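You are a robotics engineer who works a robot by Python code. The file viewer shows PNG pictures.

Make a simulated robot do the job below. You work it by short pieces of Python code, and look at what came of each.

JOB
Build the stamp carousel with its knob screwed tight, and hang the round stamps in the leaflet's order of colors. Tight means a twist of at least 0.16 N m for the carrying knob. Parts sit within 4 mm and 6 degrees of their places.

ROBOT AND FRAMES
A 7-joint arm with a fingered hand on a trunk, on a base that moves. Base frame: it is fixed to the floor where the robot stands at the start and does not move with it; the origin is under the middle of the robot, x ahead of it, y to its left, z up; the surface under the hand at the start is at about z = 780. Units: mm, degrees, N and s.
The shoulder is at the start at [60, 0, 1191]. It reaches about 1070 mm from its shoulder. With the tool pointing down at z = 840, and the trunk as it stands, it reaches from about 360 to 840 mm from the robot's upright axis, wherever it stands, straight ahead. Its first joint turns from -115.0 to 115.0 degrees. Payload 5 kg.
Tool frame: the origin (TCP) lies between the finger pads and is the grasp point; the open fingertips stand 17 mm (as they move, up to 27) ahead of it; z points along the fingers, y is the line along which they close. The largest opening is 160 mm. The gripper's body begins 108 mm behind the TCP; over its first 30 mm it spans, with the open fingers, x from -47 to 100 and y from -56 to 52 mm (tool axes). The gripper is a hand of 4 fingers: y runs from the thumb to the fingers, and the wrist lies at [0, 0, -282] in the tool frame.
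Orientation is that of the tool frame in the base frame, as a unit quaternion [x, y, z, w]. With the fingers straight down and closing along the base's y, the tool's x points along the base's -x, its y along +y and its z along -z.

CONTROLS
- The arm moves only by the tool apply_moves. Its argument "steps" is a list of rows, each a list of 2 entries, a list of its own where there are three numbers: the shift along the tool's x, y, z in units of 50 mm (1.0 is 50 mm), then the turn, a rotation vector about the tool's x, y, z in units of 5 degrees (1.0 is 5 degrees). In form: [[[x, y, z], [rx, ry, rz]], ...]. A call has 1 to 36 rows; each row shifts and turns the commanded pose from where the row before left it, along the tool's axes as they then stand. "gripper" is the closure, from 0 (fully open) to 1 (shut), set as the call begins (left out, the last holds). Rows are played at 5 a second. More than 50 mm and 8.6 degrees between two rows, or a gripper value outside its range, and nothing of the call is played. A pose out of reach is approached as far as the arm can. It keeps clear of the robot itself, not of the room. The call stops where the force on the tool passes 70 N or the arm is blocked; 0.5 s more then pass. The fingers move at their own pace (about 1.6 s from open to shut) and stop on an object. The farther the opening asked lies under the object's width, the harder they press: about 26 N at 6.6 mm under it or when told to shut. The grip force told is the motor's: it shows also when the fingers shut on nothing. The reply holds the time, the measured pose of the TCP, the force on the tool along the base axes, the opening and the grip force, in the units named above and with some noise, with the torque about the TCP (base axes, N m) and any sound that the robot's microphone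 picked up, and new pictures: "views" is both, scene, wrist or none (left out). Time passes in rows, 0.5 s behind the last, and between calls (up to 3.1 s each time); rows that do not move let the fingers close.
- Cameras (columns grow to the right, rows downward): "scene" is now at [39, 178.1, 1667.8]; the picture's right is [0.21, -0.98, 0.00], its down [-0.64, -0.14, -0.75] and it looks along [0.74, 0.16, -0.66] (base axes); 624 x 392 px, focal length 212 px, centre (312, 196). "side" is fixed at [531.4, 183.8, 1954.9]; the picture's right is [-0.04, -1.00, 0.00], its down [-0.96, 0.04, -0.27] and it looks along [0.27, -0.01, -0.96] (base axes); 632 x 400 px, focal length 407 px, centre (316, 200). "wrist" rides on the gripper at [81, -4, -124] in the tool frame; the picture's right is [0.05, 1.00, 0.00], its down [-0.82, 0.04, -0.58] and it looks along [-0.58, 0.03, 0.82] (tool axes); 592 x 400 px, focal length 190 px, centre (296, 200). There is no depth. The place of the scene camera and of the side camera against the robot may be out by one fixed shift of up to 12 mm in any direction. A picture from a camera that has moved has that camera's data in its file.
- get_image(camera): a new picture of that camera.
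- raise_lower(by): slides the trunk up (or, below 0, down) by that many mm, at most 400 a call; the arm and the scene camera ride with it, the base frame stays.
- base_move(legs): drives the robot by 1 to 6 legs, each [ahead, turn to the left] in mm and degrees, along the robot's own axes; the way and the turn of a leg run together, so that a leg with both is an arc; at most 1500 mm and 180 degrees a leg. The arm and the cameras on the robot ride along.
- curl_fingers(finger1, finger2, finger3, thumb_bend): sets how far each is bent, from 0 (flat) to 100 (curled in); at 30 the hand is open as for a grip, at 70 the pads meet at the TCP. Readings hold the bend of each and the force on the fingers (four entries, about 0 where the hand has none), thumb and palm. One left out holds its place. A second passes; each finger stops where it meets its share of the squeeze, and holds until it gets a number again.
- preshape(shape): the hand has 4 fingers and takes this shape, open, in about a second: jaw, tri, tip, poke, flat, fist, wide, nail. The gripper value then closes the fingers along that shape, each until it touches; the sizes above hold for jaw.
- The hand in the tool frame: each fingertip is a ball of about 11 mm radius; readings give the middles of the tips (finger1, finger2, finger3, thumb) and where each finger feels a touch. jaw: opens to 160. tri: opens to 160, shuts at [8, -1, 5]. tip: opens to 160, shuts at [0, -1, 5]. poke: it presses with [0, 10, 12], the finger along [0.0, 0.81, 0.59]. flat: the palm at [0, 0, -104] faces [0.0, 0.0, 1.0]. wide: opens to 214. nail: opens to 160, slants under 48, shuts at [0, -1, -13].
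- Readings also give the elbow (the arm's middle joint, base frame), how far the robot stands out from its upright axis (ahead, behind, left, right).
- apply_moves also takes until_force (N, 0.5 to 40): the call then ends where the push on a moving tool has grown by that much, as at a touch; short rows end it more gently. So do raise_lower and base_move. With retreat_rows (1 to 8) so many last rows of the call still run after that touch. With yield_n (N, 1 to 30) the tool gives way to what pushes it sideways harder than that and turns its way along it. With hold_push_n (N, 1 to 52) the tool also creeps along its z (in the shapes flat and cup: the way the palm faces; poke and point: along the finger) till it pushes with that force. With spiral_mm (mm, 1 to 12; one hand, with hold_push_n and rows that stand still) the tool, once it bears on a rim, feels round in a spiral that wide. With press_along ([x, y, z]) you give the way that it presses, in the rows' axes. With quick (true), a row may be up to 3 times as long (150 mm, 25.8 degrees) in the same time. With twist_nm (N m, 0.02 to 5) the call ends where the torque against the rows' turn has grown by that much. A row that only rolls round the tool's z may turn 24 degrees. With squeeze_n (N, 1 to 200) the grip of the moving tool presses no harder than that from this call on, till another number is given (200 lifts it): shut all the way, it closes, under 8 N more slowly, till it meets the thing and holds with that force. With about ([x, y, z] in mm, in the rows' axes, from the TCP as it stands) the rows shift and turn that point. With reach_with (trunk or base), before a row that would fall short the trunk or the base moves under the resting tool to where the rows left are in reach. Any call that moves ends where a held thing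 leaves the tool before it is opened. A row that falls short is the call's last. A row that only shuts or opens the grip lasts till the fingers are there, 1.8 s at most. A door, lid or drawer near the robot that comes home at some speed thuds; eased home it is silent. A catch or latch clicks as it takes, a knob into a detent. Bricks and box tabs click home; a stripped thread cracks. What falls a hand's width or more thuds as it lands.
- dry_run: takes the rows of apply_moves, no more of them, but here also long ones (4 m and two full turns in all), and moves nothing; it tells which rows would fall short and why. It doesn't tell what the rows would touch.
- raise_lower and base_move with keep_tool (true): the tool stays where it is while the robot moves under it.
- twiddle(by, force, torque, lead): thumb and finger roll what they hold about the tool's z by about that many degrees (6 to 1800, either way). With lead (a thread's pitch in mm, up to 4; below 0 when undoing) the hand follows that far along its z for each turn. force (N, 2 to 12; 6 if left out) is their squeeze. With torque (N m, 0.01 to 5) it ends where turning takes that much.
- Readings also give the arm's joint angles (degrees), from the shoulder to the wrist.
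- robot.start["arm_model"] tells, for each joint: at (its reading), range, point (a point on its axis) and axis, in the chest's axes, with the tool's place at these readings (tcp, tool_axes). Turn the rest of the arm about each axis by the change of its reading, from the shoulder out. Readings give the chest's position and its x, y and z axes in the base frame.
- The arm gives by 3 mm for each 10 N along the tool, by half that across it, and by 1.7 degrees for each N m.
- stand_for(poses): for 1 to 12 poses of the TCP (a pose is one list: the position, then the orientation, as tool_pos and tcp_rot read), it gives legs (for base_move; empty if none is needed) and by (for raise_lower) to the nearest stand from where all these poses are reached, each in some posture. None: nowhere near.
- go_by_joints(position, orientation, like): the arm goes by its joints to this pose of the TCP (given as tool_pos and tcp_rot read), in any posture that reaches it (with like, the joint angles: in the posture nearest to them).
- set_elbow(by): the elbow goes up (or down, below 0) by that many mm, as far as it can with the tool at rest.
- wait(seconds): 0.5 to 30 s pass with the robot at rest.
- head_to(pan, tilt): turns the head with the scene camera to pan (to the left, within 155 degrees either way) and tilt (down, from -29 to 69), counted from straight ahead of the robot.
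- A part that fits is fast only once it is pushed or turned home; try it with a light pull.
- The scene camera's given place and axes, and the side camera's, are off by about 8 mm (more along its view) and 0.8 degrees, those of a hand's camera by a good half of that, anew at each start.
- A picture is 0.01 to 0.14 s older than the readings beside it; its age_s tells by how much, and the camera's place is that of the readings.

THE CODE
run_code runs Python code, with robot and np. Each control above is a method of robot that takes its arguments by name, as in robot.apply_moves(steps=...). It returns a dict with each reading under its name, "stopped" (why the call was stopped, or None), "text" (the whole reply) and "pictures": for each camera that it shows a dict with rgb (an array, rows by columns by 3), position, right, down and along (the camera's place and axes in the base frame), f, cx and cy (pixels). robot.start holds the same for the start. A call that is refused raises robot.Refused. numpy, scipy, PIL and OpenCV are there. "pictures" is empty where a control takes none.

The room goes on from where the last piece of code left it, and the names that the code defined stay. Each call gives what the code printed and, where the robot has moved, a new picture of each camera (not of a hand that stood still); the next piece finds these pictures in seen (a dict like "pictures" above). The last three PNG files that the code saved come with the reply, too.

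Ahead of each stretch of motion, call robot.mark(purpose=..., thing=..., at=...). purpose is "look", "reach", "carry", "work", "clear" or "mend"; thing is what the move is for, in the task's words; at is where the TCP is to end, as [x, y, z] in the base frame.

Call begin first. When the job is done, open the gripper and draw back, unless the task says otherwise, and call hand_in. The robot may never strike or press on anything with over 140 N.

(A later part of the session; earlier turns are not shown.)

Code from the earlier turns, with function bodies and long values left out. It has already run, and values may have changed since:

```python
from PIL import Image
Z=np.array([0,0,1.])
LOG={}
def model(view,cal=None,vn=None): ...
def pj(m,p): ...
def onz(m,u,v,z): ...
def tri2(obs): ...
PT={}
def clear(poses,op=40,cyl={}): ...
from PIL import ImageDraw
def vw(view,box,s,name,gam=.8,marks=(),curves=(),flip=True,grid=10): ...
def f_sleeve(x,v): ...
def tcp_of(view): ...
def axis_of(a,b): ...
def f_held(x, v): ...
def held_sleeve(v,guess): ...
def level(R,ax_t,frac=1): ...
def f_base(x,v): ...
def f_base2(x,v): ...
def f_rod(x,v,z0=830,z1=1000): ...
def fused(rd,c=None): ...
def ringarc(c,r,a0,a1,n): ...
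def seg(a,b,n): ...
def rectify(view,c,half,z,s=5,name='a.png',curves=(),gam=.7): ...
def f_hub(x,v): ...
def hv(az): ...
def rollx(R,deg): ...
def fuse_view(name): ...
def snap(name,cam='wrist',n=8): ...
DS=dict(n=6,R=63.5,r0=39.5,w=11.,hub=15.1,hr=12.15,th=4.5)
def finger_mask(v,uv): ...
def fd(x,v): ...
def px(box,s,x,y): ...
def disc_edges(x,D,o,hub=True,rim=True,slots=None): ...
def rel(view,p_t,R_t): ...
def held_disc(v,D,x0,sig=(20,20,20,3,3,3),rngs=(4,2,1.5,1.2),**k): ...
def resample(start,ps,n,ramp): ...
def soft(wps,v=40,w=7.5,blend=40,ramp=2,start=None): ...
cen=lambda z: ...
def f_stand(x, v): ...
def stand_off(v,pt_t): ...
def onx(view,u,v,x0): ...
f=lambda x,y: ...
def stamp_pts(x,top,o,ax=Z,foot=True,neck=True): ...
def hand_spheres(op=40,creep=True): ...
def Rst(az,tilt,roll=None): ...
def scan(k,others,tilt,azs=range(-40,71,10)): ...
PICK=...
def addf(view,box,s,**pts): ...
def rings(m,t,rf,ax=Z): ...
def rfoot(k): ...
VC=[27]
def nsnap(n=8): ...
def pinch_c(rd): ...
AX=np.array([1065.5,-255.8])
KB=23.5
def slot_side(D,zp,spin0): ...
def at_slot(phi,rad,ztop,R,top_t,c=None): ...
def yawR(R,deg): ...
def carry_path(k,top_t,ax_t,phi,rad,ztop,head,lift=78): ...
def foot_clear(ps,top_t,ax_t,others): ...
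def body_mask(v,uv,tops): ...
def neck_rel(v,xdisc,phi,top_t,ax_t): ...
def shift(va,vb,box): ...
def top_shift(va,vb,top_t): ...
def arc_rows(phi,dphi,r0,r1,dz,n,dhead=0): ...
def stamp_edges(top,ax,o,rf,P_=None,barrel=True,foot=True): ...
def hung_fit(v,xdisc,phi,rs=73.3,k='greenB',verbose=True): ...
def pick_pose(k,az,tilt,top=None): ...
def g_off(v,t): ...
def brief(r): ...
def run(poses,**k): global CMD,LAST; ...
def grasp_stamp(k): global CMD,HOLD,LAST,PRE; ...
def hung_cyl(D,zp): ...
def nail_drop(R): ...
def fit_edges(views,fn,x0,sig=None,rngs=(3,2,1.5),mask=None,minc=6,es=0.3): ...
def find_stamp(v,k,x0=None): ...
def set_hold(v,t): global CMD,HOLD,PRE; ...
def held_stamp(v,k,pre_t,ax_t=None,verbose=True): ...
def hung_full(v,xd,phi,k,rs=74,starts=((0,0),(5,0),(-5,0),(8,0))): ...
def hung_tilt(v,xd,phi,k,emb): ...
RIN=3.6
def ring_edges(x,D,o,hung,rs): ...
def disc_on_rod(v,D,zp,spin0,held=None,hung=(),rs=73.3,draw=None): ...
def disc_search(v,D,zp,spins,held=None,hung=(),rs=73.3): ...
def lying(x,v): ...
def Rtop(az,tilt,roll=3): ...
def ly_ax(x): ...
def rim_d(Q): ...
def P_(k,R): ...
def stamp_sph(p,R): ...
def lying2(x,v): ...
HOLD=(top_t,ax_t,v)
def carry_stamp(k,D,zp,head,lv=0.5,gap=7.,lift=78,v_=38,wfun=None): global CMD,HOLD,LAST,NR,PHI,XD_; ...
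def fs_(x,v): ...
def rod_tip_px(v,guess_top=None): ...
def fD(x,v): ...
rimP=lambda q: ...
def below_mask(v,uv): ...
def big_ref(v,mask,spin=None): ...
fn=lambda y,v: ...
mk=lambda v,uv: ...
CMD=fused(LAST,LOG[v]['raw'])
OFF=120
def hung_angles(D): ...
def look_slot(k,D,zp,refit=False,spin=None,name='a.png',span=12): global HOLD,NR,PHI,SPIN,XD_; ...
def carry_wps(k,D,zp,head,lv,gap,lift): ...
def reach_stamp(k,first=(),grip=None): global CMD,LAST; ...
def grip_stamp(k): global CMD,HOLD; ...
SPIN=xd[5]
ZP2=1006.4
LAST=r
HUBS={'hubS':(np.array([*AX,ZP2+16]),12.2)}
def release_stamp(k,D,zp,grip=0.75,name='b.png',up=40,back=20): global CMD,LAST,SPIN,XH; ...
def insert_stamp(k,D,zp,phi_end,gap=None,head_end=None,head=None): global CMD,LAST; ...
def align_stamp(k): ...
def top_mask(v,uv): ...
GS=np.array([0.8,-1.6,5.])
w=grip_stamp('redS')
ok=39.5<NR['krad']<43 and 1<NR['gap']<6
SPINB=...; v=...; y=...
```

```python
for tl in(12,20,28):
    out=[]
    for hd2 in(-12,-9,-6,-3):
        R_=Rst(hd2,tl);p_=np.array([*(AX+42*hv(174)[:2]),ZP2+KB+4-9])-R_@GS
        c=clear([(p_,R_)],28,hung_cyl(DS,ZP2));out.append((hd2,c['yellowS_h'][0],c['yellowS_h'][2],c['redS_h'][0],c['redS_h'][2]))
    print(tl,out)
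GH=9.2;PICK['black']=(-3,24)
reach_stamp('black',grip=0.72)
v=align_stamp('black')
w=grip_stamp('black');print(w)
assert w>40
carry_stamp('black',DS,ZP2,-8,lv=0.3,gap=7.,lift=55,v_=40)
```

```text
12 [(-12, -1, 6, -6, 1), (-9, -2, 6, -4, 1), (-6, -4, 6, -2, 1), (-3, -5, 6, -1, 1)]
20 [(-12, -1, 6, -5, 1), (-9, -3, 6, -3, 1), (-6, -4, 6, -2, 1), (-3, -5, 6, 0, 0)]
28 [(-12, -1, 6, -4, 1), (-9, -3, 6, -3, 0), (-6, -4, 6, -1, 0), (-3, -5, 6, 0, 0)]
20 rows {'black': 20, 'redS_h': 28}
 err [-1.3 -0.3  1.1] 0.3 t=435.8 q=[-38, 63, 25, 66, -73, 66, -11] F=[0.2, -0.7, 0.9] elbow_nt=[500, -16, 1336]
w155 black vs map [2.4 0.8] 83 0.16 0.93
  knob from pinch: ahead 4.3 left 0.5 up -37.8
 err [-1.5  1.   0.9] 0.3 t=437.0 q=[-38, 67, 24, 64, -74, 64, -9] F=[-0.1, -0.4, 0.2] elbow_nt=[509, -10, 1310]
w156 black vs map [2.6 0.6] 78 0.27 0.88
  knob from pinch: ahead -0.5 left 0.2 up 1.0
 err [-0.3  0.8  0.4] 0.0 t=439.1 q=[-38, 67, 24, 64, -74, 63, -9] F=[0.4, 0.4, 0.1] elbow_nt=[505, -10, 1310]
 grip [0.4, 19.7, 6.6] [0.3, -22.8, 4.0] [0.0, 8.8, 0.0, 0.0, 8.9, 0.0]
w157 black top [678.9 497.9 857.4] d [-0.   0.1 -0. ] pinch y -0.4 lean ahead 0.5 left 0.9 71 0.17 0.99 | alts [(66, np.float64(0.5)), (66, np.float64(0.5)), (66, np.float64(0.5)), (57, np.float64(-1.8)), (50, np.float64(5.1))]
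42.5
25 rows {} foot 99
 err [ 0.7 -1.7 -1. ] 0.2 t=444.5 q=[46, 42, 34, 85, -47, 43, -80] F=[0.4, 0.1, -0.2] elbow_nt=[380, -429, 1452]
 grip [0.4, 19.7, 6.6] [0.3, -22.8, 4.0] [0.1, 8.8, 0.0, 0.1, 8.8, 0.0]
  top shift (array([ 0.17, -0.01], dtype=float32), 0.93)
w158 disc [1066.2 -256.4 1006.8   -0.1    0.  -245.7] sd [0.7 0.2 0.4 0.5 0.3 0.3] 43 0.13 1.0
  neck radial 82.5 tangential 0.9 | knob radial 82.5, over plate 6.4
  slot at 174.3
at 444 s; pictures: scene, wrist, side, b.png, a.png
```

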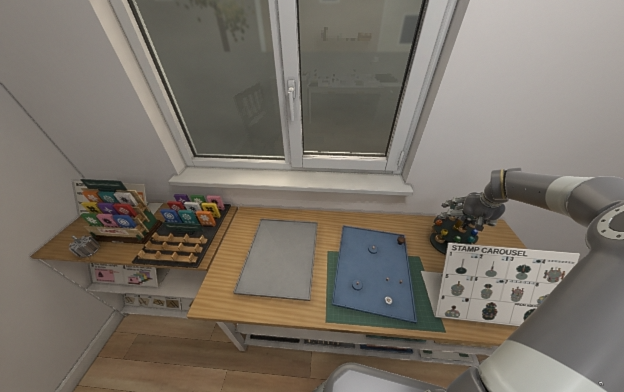

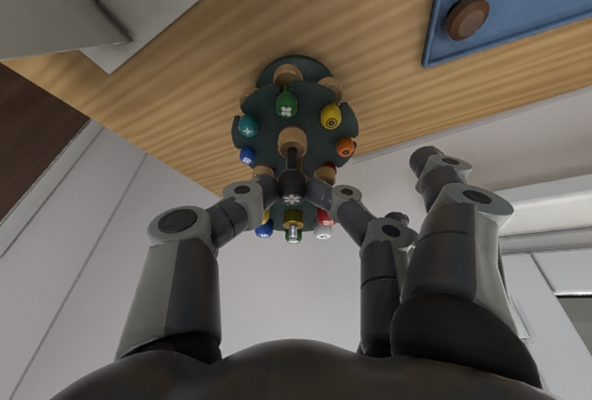

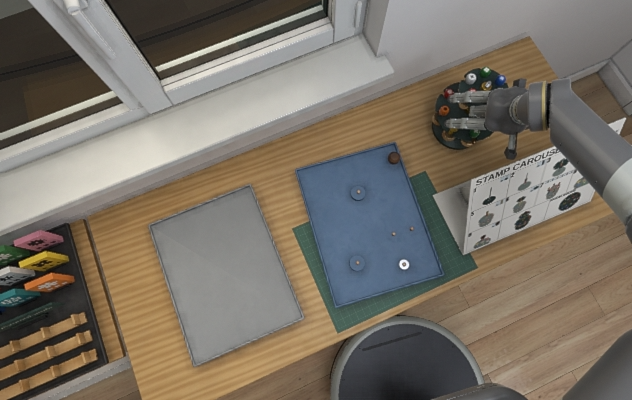

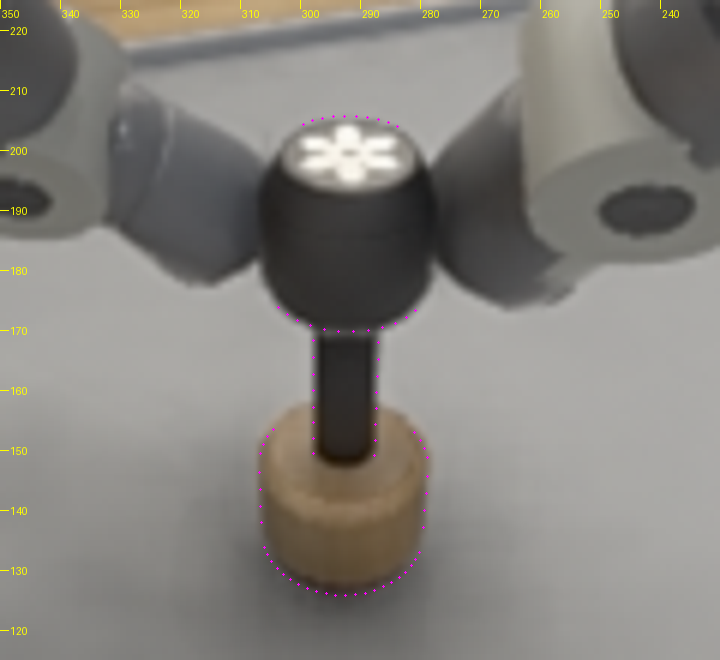

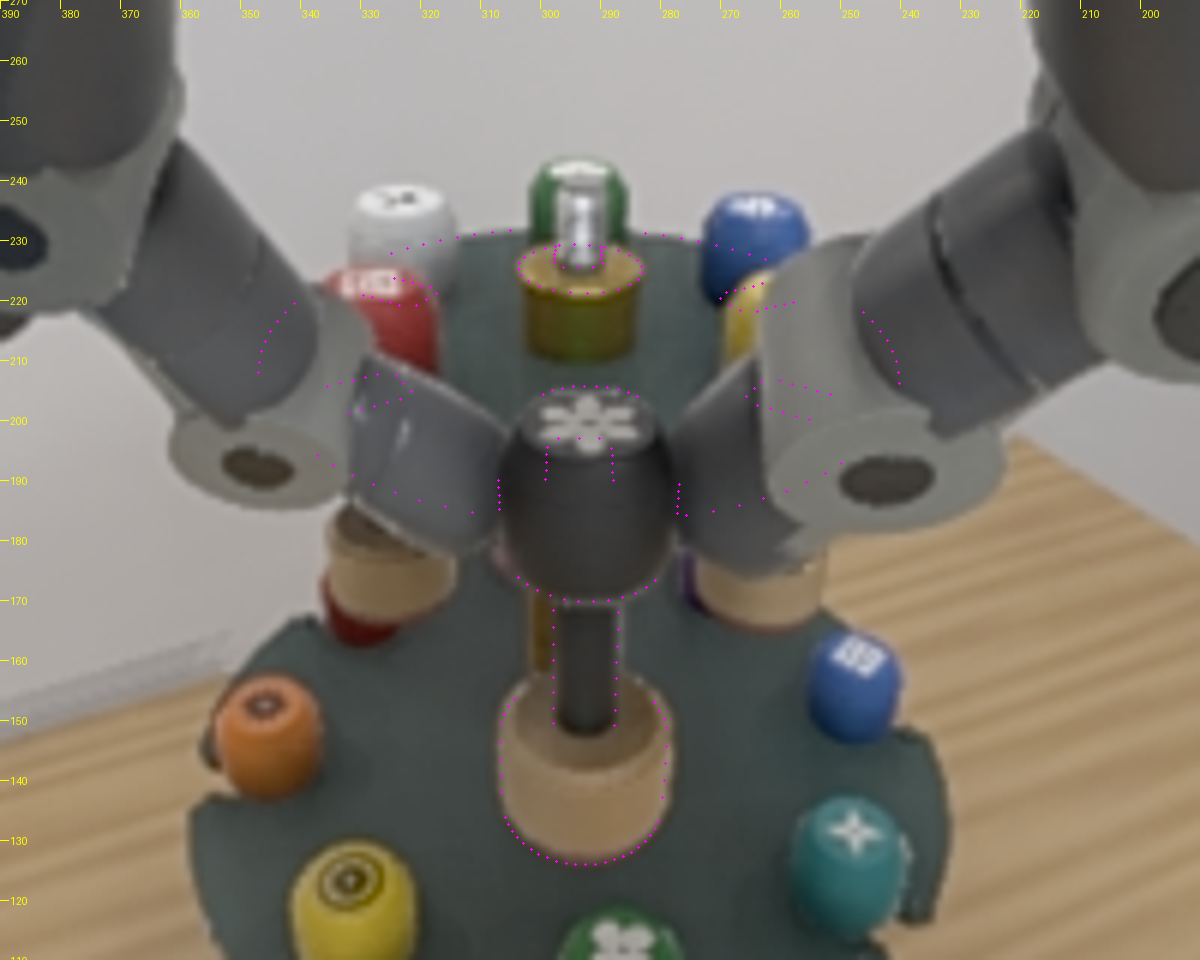

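```python
import inspect
top_t,ax_t,_=HOLD;p0,R0=CMD;e=hv(PHI);tt=hv(PHI+90);nd=nail_drop(R0);print('nd',nd,'top_t',top_t,'ax',R0@ax_t)
rin=DS['r0']+RIN+.3;L=(NR['krad']+NR['rad'])/2-rin-1.2;print(rin,L)
pv,Rv=tcp_of('w158');print('view tcp',pv,'cmd',p0)
for gap in (3,4,6,8):
  for op in (22,29):
    pa=pv-tt*NR['tan']+Z*(gap-NR['gap'])
    ps=[(pa-e*d,Rv) for d in np.linspace(0,L+1.2,8)]
    print(gap,op,{a:b for a,b in clear(ps,op,dict(hung_cyl(DS,ZP2),**HUBS)).items() if b[0]<12})
vw('w158',(170,90,410,290),5,'a.png',gam=.7)
```

```text
nd 2.2595752812578027 top_t [-3.066 -0.473 -4.845] ax [0.008 0.01  1.   ]
42.0 39.32320901023165
view tcp [ 983.4   -248.072 1031.092] cmd [ 983.09  -246.639 1031.229]
3 22 {'yellowS_h': (-3, 7, 6), 'redS_h': (-3, 7, 1)}
3 29 {'yellowS_h': (-5, 7, 6), 'redS_h': (-4, 7, 1)}
4 22 {'yellowS_h': (-3, 7, 6), 'redS_h': (-3, 7, 1)}
4 29 {'yellowS_h': (-5, 7, 6), 'redS_h': (-4, 7, 1)}
6 22 {'yellowS_h': (-3, 7, 6), 'redS_h': (-2, 7, 1)}
6 29 {'yellowS_h': (-5, 7, 6), 'redS_h': (-3, 7, 1)}
8 22 {'yellowS_h': (-3, 7, 6), 'redS_h': (-2, 7, 1)}
8 29 {'yellowS_h': (-5, 7, 6), 'redS_h': (-3, 7, 0)}
at 444 s; pictures: a.png
```

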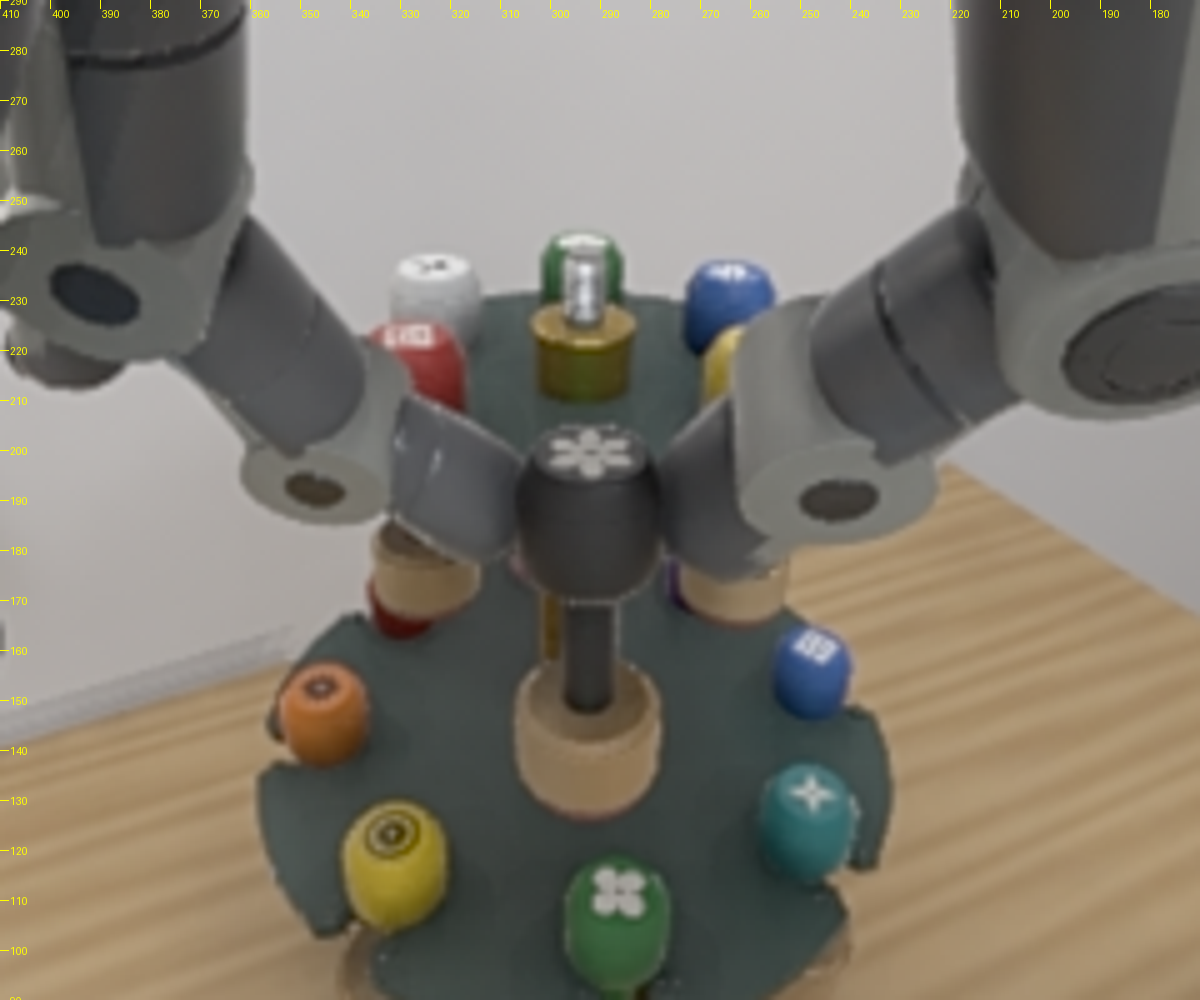

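```python
p0,R0=CMD
pa=p0-tt*NR['tan']+Z*(6.4-NR['gap'])
ps=[(p0+(pa-p0)*f_-e*d,R0) for f_,d in((.5,2),(.9,5.5),(1,10))]+[(pa-e*d,R0) for d in np.linspace(10,L,6)[1:]]
robot.mark(purpose='carry',thing='black small stamp into its slot',at=ps[-1][0].round().tolist())
r=run(ps,until_force=3)
look_slot('black',DS,ZP2,span=7)
print(LAST['finger forces'],LAST['touch'])
```

```text
err [-0.  -1.3 -1.9] 0.2 t=446.7 q=[44, 48, 34, 75, -49, 48, -83] F=[0.1, 0.2, -0.1] elbow_nt=[405, -437, 1423]
  top shift (array([0.19, 0.02], dtype=float32), 0.93)
w159 disc [1066.5 -255.6 1006.7    0.1    0.2 -244.9] sd [0.6 0.2 0.4 0.4 0.3 0.4] 43 0.14 1.0
  neck radial 44.6 tangential 0.0 | knob radial 44.5, over plate 5.1
  slot at 175.1
[0.0, 8.8, 0.0, 0.0, 8.9, 0.0] [None, [1.8, 10.9, 5.0], None, [0.5, -11.9, 3.8]]
at 447 s; pictures: scene, wrist, side, a.png
```

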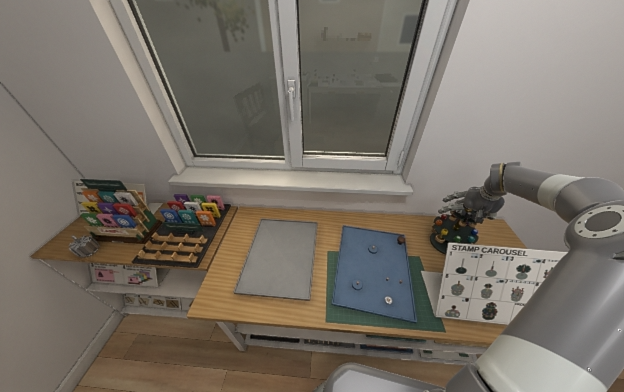

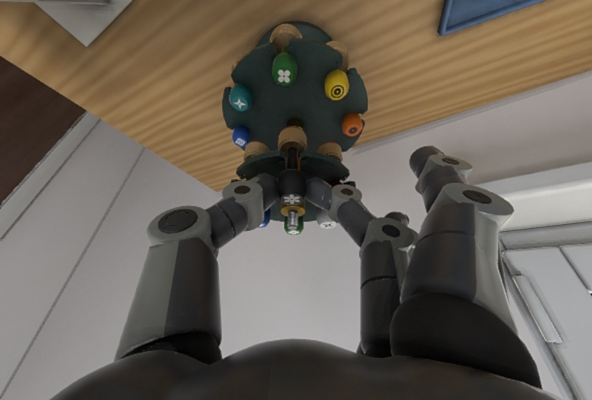

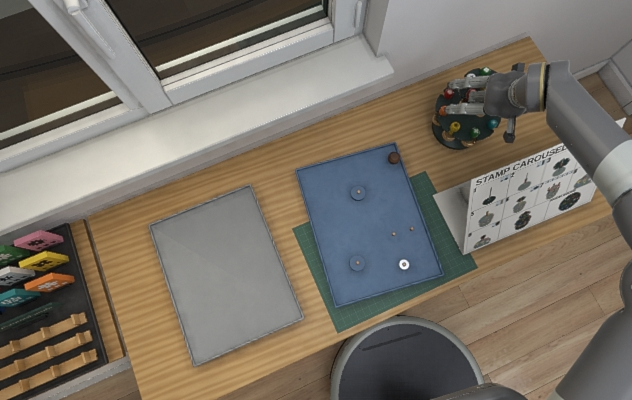

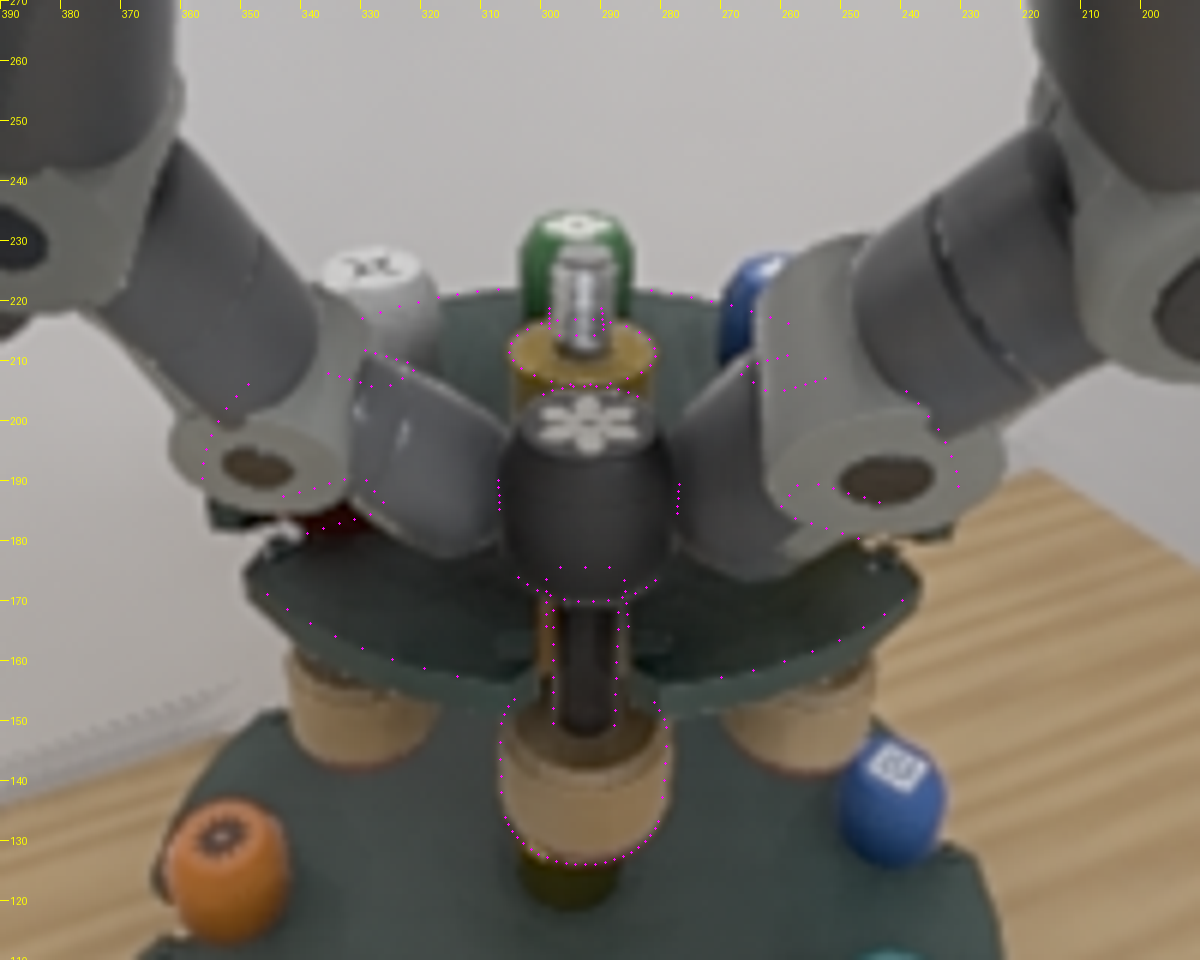

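```python
mv=-hv(PHI)*2.0+Z*(-1.2)
r=run([(CMD[0]+mv,CMD[1])])
look_slot('black',DS,ZP2,span=5)
print(LAST['finger forces'],LAST['touch'])
```

```text
err [-0.6 -2.1 -0.4] 0.3 t=447.1 q=[44, 48, 34, 75, -49, 49, -83] F=[0.0, 0.3, -0.6] elbow_nt=[407, -437, 1423]
  top shift (array([0.23, 0.01], dtype=float32), 0.92)
w160 disc [1066.5 -256.2 1006.7   -0.1    0.2 -244.8] sd [0.6 0.3 0.4 0.4 0.3 0.4] 41 0.14 1.0
  neck radial 42.8 tangential 0.1 | knob radial 42.8, over plate 4.6
  slot at 175.2
[0.0, 8.7, 0.0, 0.0, 8.9, 0.0] [None, [1.6, 10.9, 5.7], None, [1.2, -11.7, 3.0]]
at 447 s; pictures: scene, wrist, side, a.png
```

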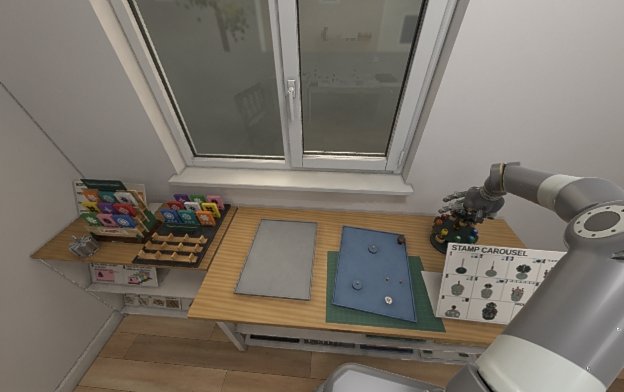

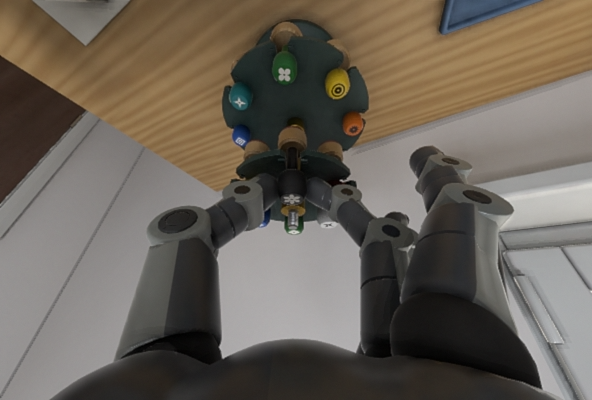

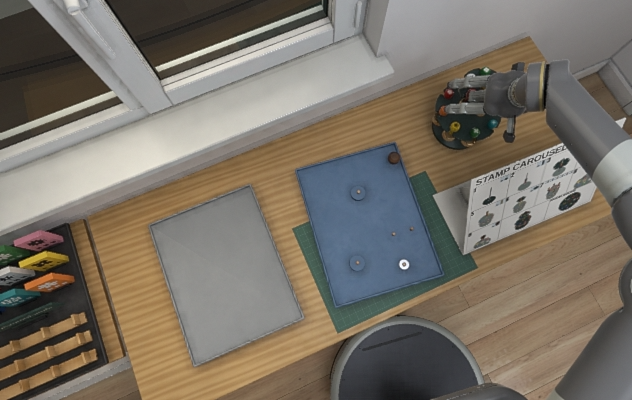

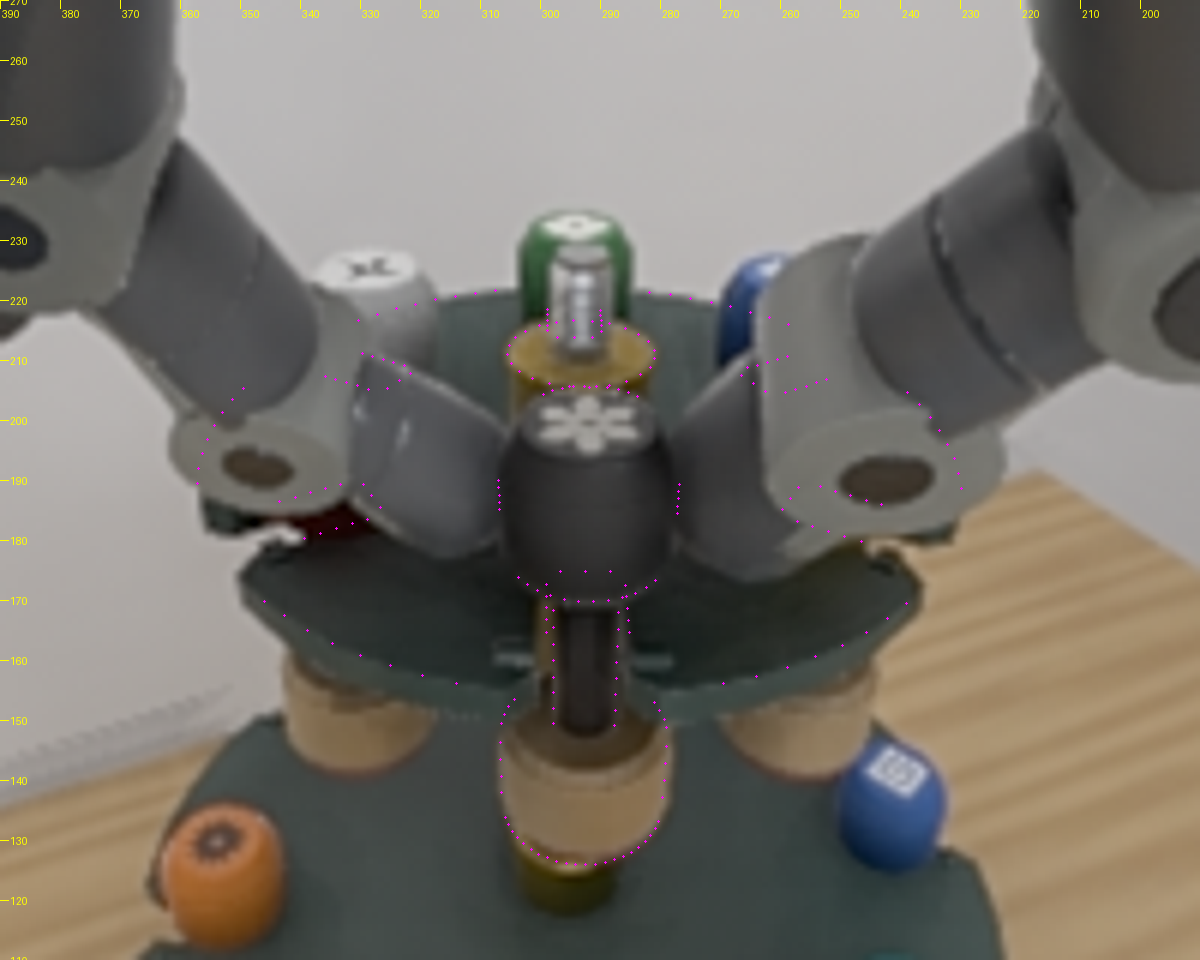

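```python
release_stamp('black',DS,ZP2,grip=0.815)
```

```text
err [-2.3 -1.6 -2.6] 0.3 t=449.8 q=[46, 43, 36, 78, -47, 50, -84] F=[0.0, 0.1, 0.2] elbow_nt=[384, -428, 1448]
w161 disc [1066.6 -256.7 1006.3   -0.2    0.2 -244. ] sd [0.6 0.2 0.4 0.5 0.3 0.2] 48 0.15 0.96
  disc turned by 0.8 on release; next slot 236.0
[45.  -0.3 -0.1 -2.1  1.2] [0.6 0.1 0.6 0.4 0.3] 54 0.18 0.81
[45.  -1.9 -0.2 -2.2 -1.2] [0.6 0.1 0.6 0.4 0.3] 52 0.12 0.81
[45.  -0.3 -0.1 -2.1  1.2] [0.6 0.1 0.6 0.4 0.3] 54 0.15 0.81
at 450 s; pictures: scene, wrist, side, b.png
```

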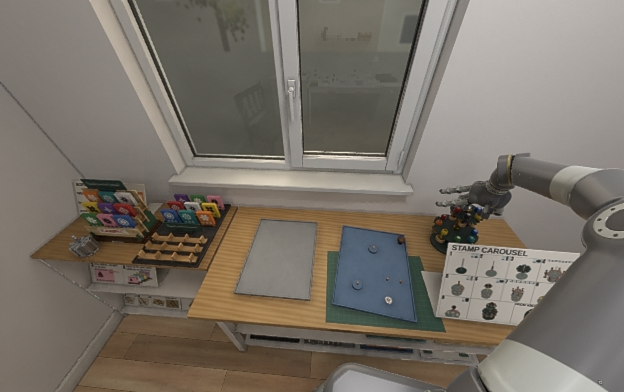

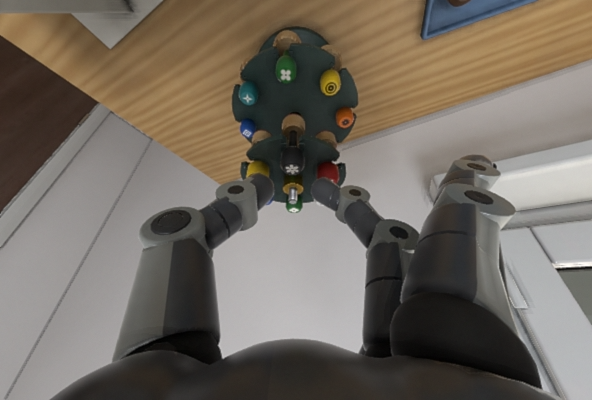

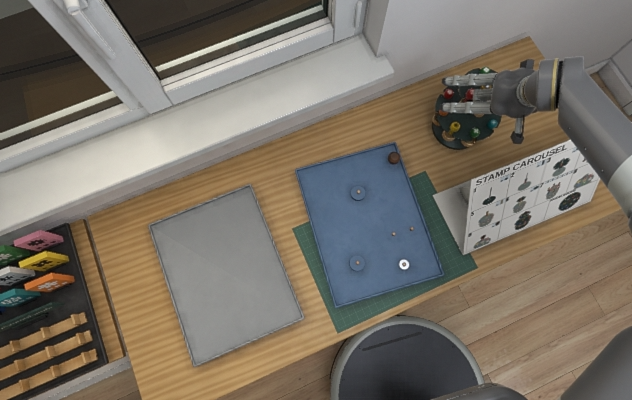

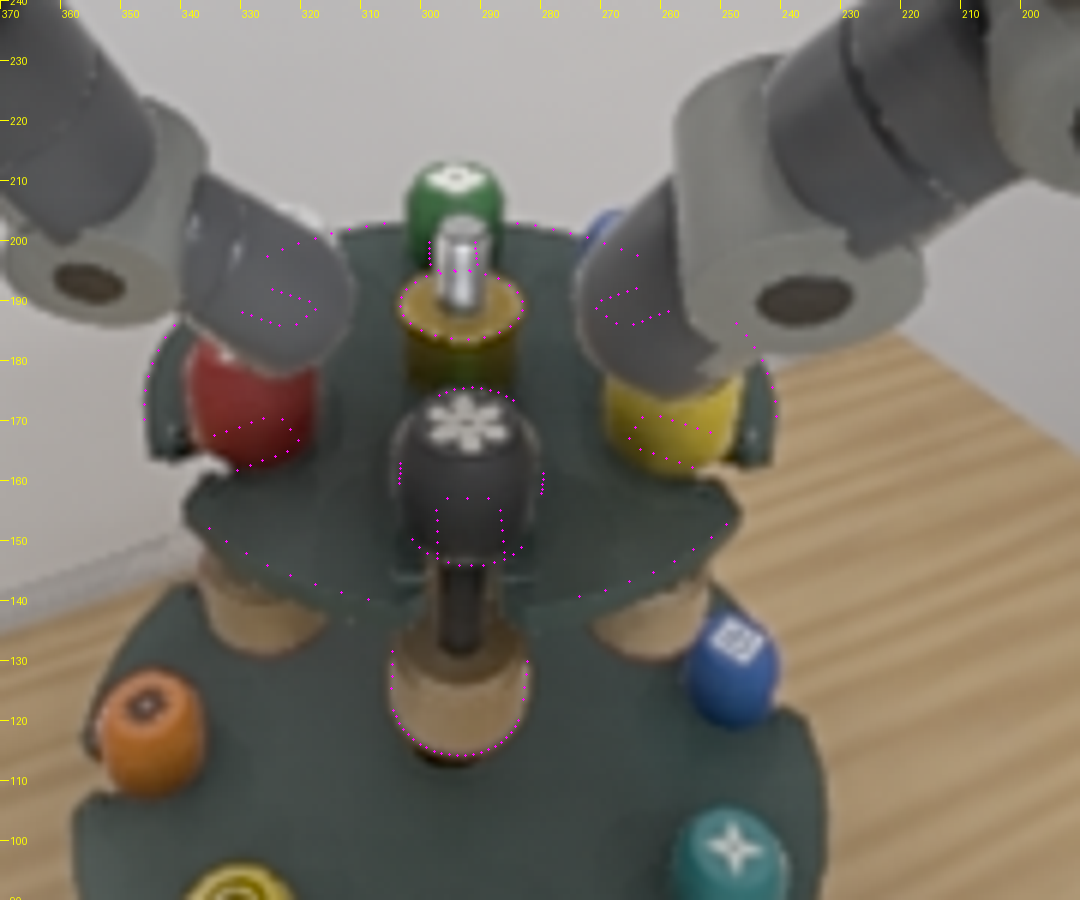

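```python
y,pts=big_ref('w161',top_mask,SPINB);print(SPIN,SPINB)
def best_views(P,n=12):
    out=[]
    for v in LOG:
        if v[0]!='w':continue
        try:m=model(v)
        except Exception as e: continue
        q=(np.array(P)-m[0])@m[1]
        if q[2]<20:continue
        uv=pj(m,P)
        if not(10<uv[0]<582 and 10<uv[1]<330):continue
        if not finger_mask(v,uv[None])[0]:continue
        d=np.array(P)-m[0]
        out.append((round(q[2]),v,uv.round().tolist(),round(np.linalg.norm(d)),'elev',round(np.degrees(np.arcsin(-d[2]/np.linalg.norm(d)))),'az',round(np.degrees(np.arctan2(d[1],d[0])))))
    return sorted(out)[:n]
for o in best_views(PT['washer']):print(o)
print()
for o in best_views([985,-55,815],25):print(o)
print(PT)
```

```text
big ref [1063.5 -256.4  893.6   -0.    -0.2 -307.7] [0.2 0.1 0.4 0.3 0.3 0.3] 47 0.26 0.89
-243.98533608043147 -306.5316805041555
(132, 'w4', [176.0, 106.0], 170, 'elev', 38, 'az', -93)
(132, 'w5', [177.0, 106.0], 169, 'elev', 38, 'az', -92)
(210, 'w3', [221.0, 87.0], 258, 'elev', 46, 'az', -82)
(260, 'w45', [20.0, 204.0], 459, 'elev', 25, 'az', -62)
(304, 'w91', [107.0, 261.0], 439, 'elev', 20, 'az', -93)
(330, 'w1', [278.0, 50.0], 422, 'elev', 85, 'az', -107)
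(348, 'w141', [100.0, 255.0], 509, 'elev', 18, 'az', -73)
(348, 'w142', [101.0, 255.0], 509, 'elev', 18, 'az', -73)
(350, 'w140', [104.0, 256.0], 509, 'elev', 18, 'az', -73)
(367, 'w139', [111.0, 236.0], 516, 'elev', 22, 'az', -74)
(386, 'w78', [34.0, 288.0], 681, 'elev', 13, 'az', -79)
(397, 'w79', [66.0, 234.0], 628, 'elev', 23, 'az', -82)

(146, 'w54', [454.0, 25.0], 232, 'elev', 51, 'az', 29)
(155, 'w93', [452.0, 15.0], 251, 'elev', 55, 'az', 58)
(168, 'w64', [429.0, 50.0], 245, 'elev', 57, 'az', 41)
(169, 'w41', [472.0, 37.0], 272, 'elev', 51, 'az', 48)
(169, 'w42', [472.0, 37.0], 272, 'elev', 51, 'az', 48)
(170, 'w59', [431.0, 50.0], 249, 'elev', 56, 'az', 41)
(173, 'w31', [409.0, 50.0], 244, 'elev', 55, 'az', 41)
(175, 'w94', [432.0, 16.0], 275, 'elev', 59, 'az', 57)
(177, 'w48', [423.0, 54.0], 252, 'elev', 57, 'az', 39)
(177, 'w49', [423.0, 54.0], 252, 'elev', 57, 'az', 39)
(177, 'w73', [424.0, 56.0], 252, 'elev', 57, 'az', 40)
(177, 'w74', [424.0, 56.0], 252, 'elev', 57, 'az', 40)
(184, 'w92', [428.0, 70.0], 257, 'elev', 54, 'az', 43)
(211, 'w6', [340.0, 28.0], 289, 'elev', 61, 'az', -35)
(241, 'w158', [448.0, 45.0], 366, 'elev', 54, 'az', 55)
(242, 'w161', [447.0, 12.0], 392, 'elev', 58, 'az', 59)
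(270, 'w122', [425.0, 71.0], 374, 'elev', 53, 'az', 56)
(275, 'w96', [437.0, 182.0], 343, 'elev', 40, 'az', 73)
(287, 'w152', [429.0, 87.0], 389, 'elev', 55, 'az', 72)
(289, 'w17', [316.0, 248.0], 300, 'elev', 12, 'az', -50)
(289, 'w18', [316.0, 248.0], 300, 'elev', 12, 'az', -50)
(289, 'w19', [316.0, 248.0], 300, 'elev', 12, 'az', -50)
(290, 'w136', [427.0, 91.0], 391, 'elev', 55, 'az', 72)
(292, 'w95', [428.0, 173.0], 357, 'elev', 43, 'az', 73)
(296, 'w144', [423.0, 94.0], 393, 'elev', 54, 'az', 72)
{'big': array([861.94 ,  63.214, 822.206]), 'black': array([676.285, 496.283, 857.551]), 'blueB': array([564.135, 319.883, 857.417]), 'blueS': array([498.591, 516.207, 857.383]), 'brass': array([748.196, -82.075, 879.792]), 'btBL': array([942.74 , 246.469, 794.702]), 'btBR': array([1019.244,  -61.021,  794.881]), 'btFL': array([539.438, 146.463, 794.924]), 'btFR': array([ 614.891, -160.868,  796.118]), 'dark': array([735.83 , -29.524, 862.99 ]), 'footBL': array([ 850.168, -158.474,  783.58 ]), 'greenB': array([489.638, 388.942, 857.087]), 'greenS': array([790.225, 426.701, 857.165]), 'gtBL': array([790.93 , 676.293, 792.456]), 'gtBR': array([902.801, 381.165, 791.997]), 'gtFL': array([402.987, 527.905, 791.935]), 'gtFR': array([514.821, 232.708, 791.82 ]), 'lfBL': array([ 670.977, -224.952,  783.552]), 'lfBR': array([ 811.94 , -618.183,  786.629]), 'lfTL': array([ 811.551, -171.871, 1044.994]), 'lfTR': array([ 952.771, -567.528, 1045.737]), 'matBL': array([765.536, 260.583, 781.818]), 'matBR': array([ 927.858, -145.884,  780.703]), 'matFL': array([472.003, 143.631, 781.735]), 'matFR': array([ 632.876, -261.624,  781.469]), 'orange': array([675.632, 439.248, 857.133]), 'pink': array([722.227, 378.731, 856.858]), 'purple': array([818.18 , 529.968, 857.212]), 'redB': array([751.827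, 475.297, 857.161]), 'redS': array([566.62 , 409.843, 856.791]), 'rod': array([1065.316, -255.809, 1039.271]), 'small': array([656.377,  79.72 , 822.121]), 'tabBR': array([1388.149, -545.151,  778.862]), 'teal': array([477.205, 453.407, 856.996]), 'washer': array([648.575, -51.013, 799.225]), 'white': array([601.504, 360.409, 857.446]), 'yellowB': array([739.4, 284.3, 850.8]), 'yellowS': array([711.064, 573.42 , 856.965]), 'footBR': array([ 994.129, -555.601,  782.783]), 'gus': array([ 954.753, -479.407,  783.071]), 'gus2': array([ 869.221, -243.906,  781.273])}
at 450 s; pictures: none, as the robot has not moved
```

```python
def tiles(items,name,P,half=24,s=8,gam=.7,cols=3,curves=None):
    ims=[]
    for v in items:
        m=model(v);u,w=pj(m,P).round().astype(int);h=half
        vw(v,(u-h,w-h,u+h,w+h),s,'t.png',gam=gam,curves=curves(v) if curves else ());im=Image.open('t.png').copy();ImageDraw.Draw(im).text((30,30),v,fill='white');ims.append(im)
    W=ims[0].width;rows=-(-len(ims)//cols);out=Image.new('RGB',(W*cols,W*rows))
    for i,im in enumerate(ims):out.paste(im,((i%cols)*W,(i//cols)*W))
    out.save(name)
tiles(['w4','w3','w45','w91','w1','w141'],'a.png',PT['washer'],half=28,s=8)
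tiles(['w54','w64','w31','w92','w6','w96','w17','w95','w158'],'b.png',[985,-55,812],half=28,s=8)
```

```text
at 450 s; pictures: a.png, t.png, b.png
```

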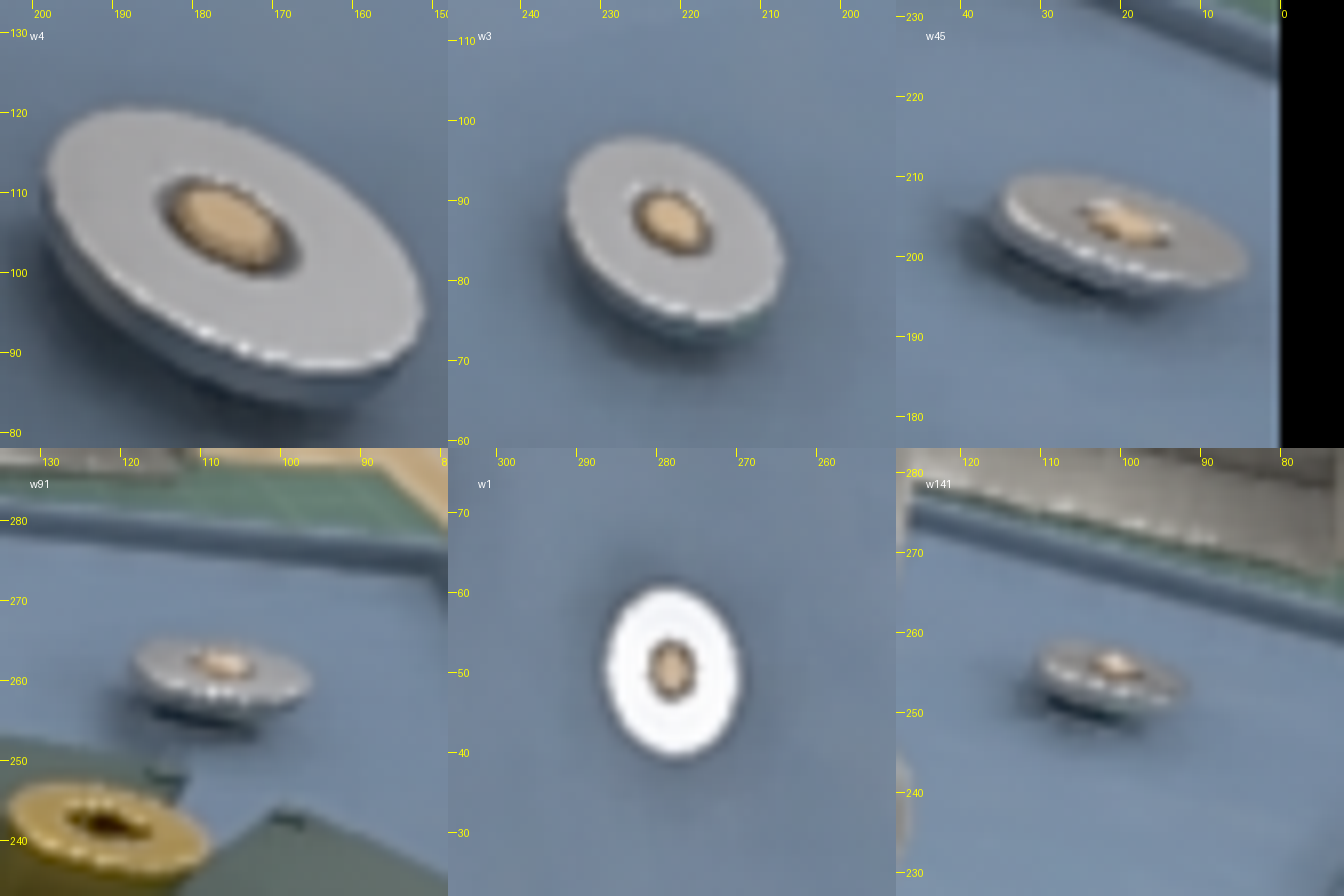

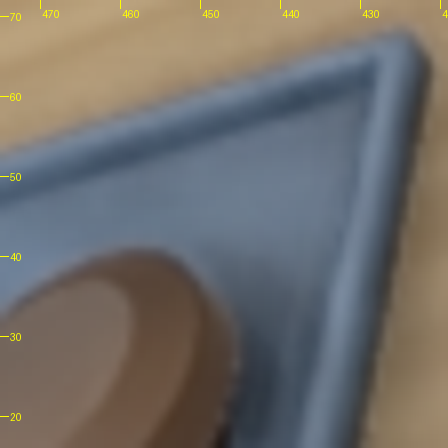

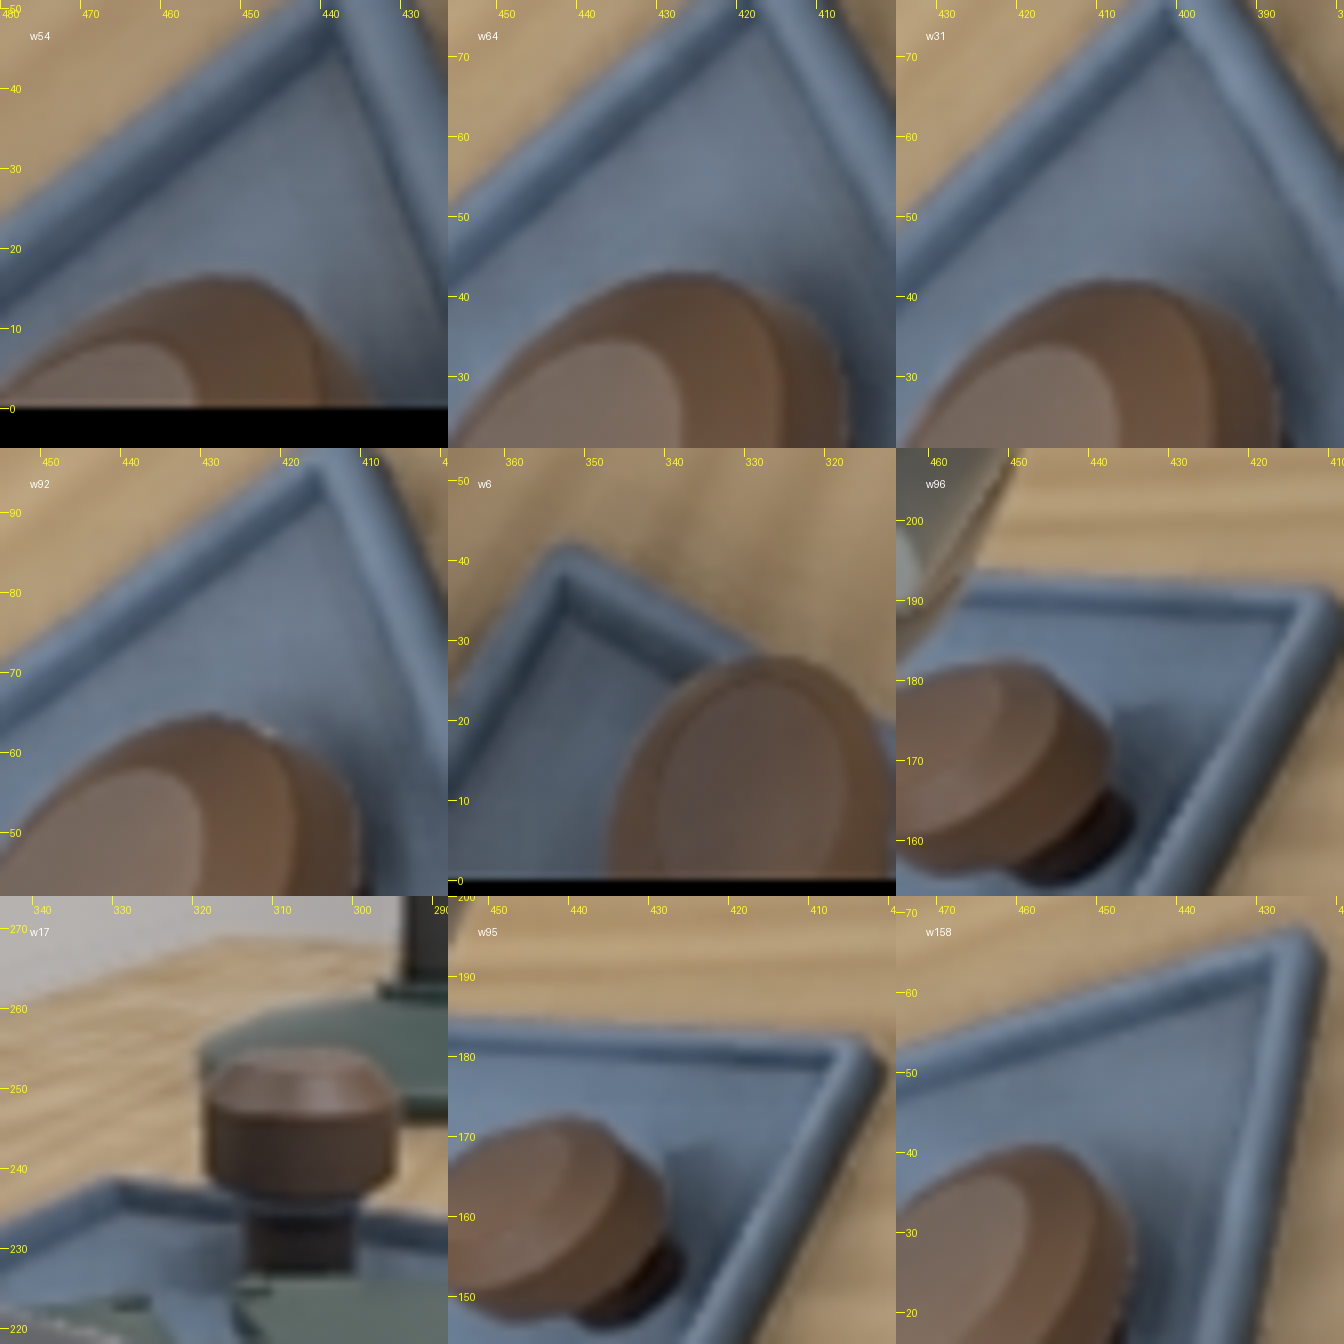

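```python
K0=tri2([('w17',307,252.5),('w96',459,172),('w6',329,11),('w95',449,163),('w92',443,45)]);print(K0)
tiles(['w64','w92','w6','w96','w17','w95','w158','w18','w122'],'b.png',K0-[0,0,14],half=32,s=7)
for o in best_views(K0-[0,0,14],60):
    if o[5]<45:print(o)
```

```text
[961.448 -48.912 825.481]
(265, 'w96', [452.0, 169.0], 346, 'elev', 40, 'az', 78)
(274, 'w18', [306.0, 243.0], 281, 'elev', 13, 'az', -53)
(274, 'w19', [306.0, 242.0], 281, 'elev', 13, 'az', -53)
(275, 'w17', [306.0, 243.0], 282, 'elev', 13, 'az', -53)
(282, 'w95', [441.0, 159.0], 360, 'elev', 43, 'az', 79)
(286, 'w98', [440.0, 154.0], 366, 'elev', 44, 'az', 79)
(291, 'w12', [306.0, 230.0], 295, 'elev', 16, 'az', -53)
(292, 'w11', [306.0, 228.0], 296, 'elev', 16, 'az', -53)
(293, 'w100', [402.0, 197.0], 336, 'elev', 21, 'az', -10)
(296, 'w101', [401.0, 197.0], 338, 'elev', 21, 'az', -11)
(296, 'w13', [305.0, 223.0], 298, 'elev', 18, 'az', -54)
(296, 'w14', [305.0, 223.0], 298, 'elev', 18, 'az', -54)
(303, 'w16', [303.0, 210.0], 304, 'elev', 21, 'az', -54)
(313, 'w10', [304.0, 210.0], 314, 'elev', 21, 'az', -53)
(315, 'w99', [394.0, 180.0], 356, 'elev', 26, 'az', -11)
(379, 'w3', [380.0, 178.0], 417, 'elev', 24, 'az', -28)
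(419, 'w156', [47.0, 243.0], 697, 'elev', 10, 'az', -54)
(419, 'w157', [47.0, 243.0], 697, 'elev', 10, 'az', -54)
(423, 'w149', [66.0, 282.0], 689, 'elev', 12, 'az', -42)
(423, 'w150', [66.0, 282.0], 688, 'elev', 12, 'az', -42)
(445, 'w155', [62.0, 227.0], 707, 'elev', 13, 'az', -53)
(446, 'w148', [78.0, 267.0], 696, 'elev', 15, 'az', -42)
(459, 'w90', [267.0, 300.0], 523, 'elev', 15, 'az', -54)
(460, 'w126', [37.0, 292.0], 809, 'elev', 10, 'az', -45)
(460, 'w127', [37.0, 291.0], 809, 'elev', 10, 'az', -45)
(460, 'w91', [267.0, 299.0], 523, 'elev', 15, 'az', -54)
(484, 'w125', [50.0, 276.0], 814, 'elev', 13, 'az', -44)
(547, 'w141', [219.0, 305.0], 663, 'elev', 12, 'az', -46)
(549, 'w140', [220.0, 305.0], 665, 'elev', 12, 'az', -45)
(556, 'w72', [228.0, 316.0], 682, 'elev', 13, 'az', -57)
(566, 'w139', [222.0, 290.0], 664, 'elev', 16, 'az', -46)
(579, 'w71', [231.0, 302.0], 687, 'elev', 16, 'az', -57)
(613, 'w0', [269.0, 248.0], 638, 'elev', 40, 'az', -7)
(646, 'w28', [275.0, 318.0], 763, 'elev', 11, 'az', -42)
(646, 'w29', [275.0, 318.0], 763, 'elev', 11, 'az', -42)
(674, 'w27', [276.0, 303.0], 770, 'elev', 13, 'az', -41)
at 450 s; pictures: t.png, b.png
```

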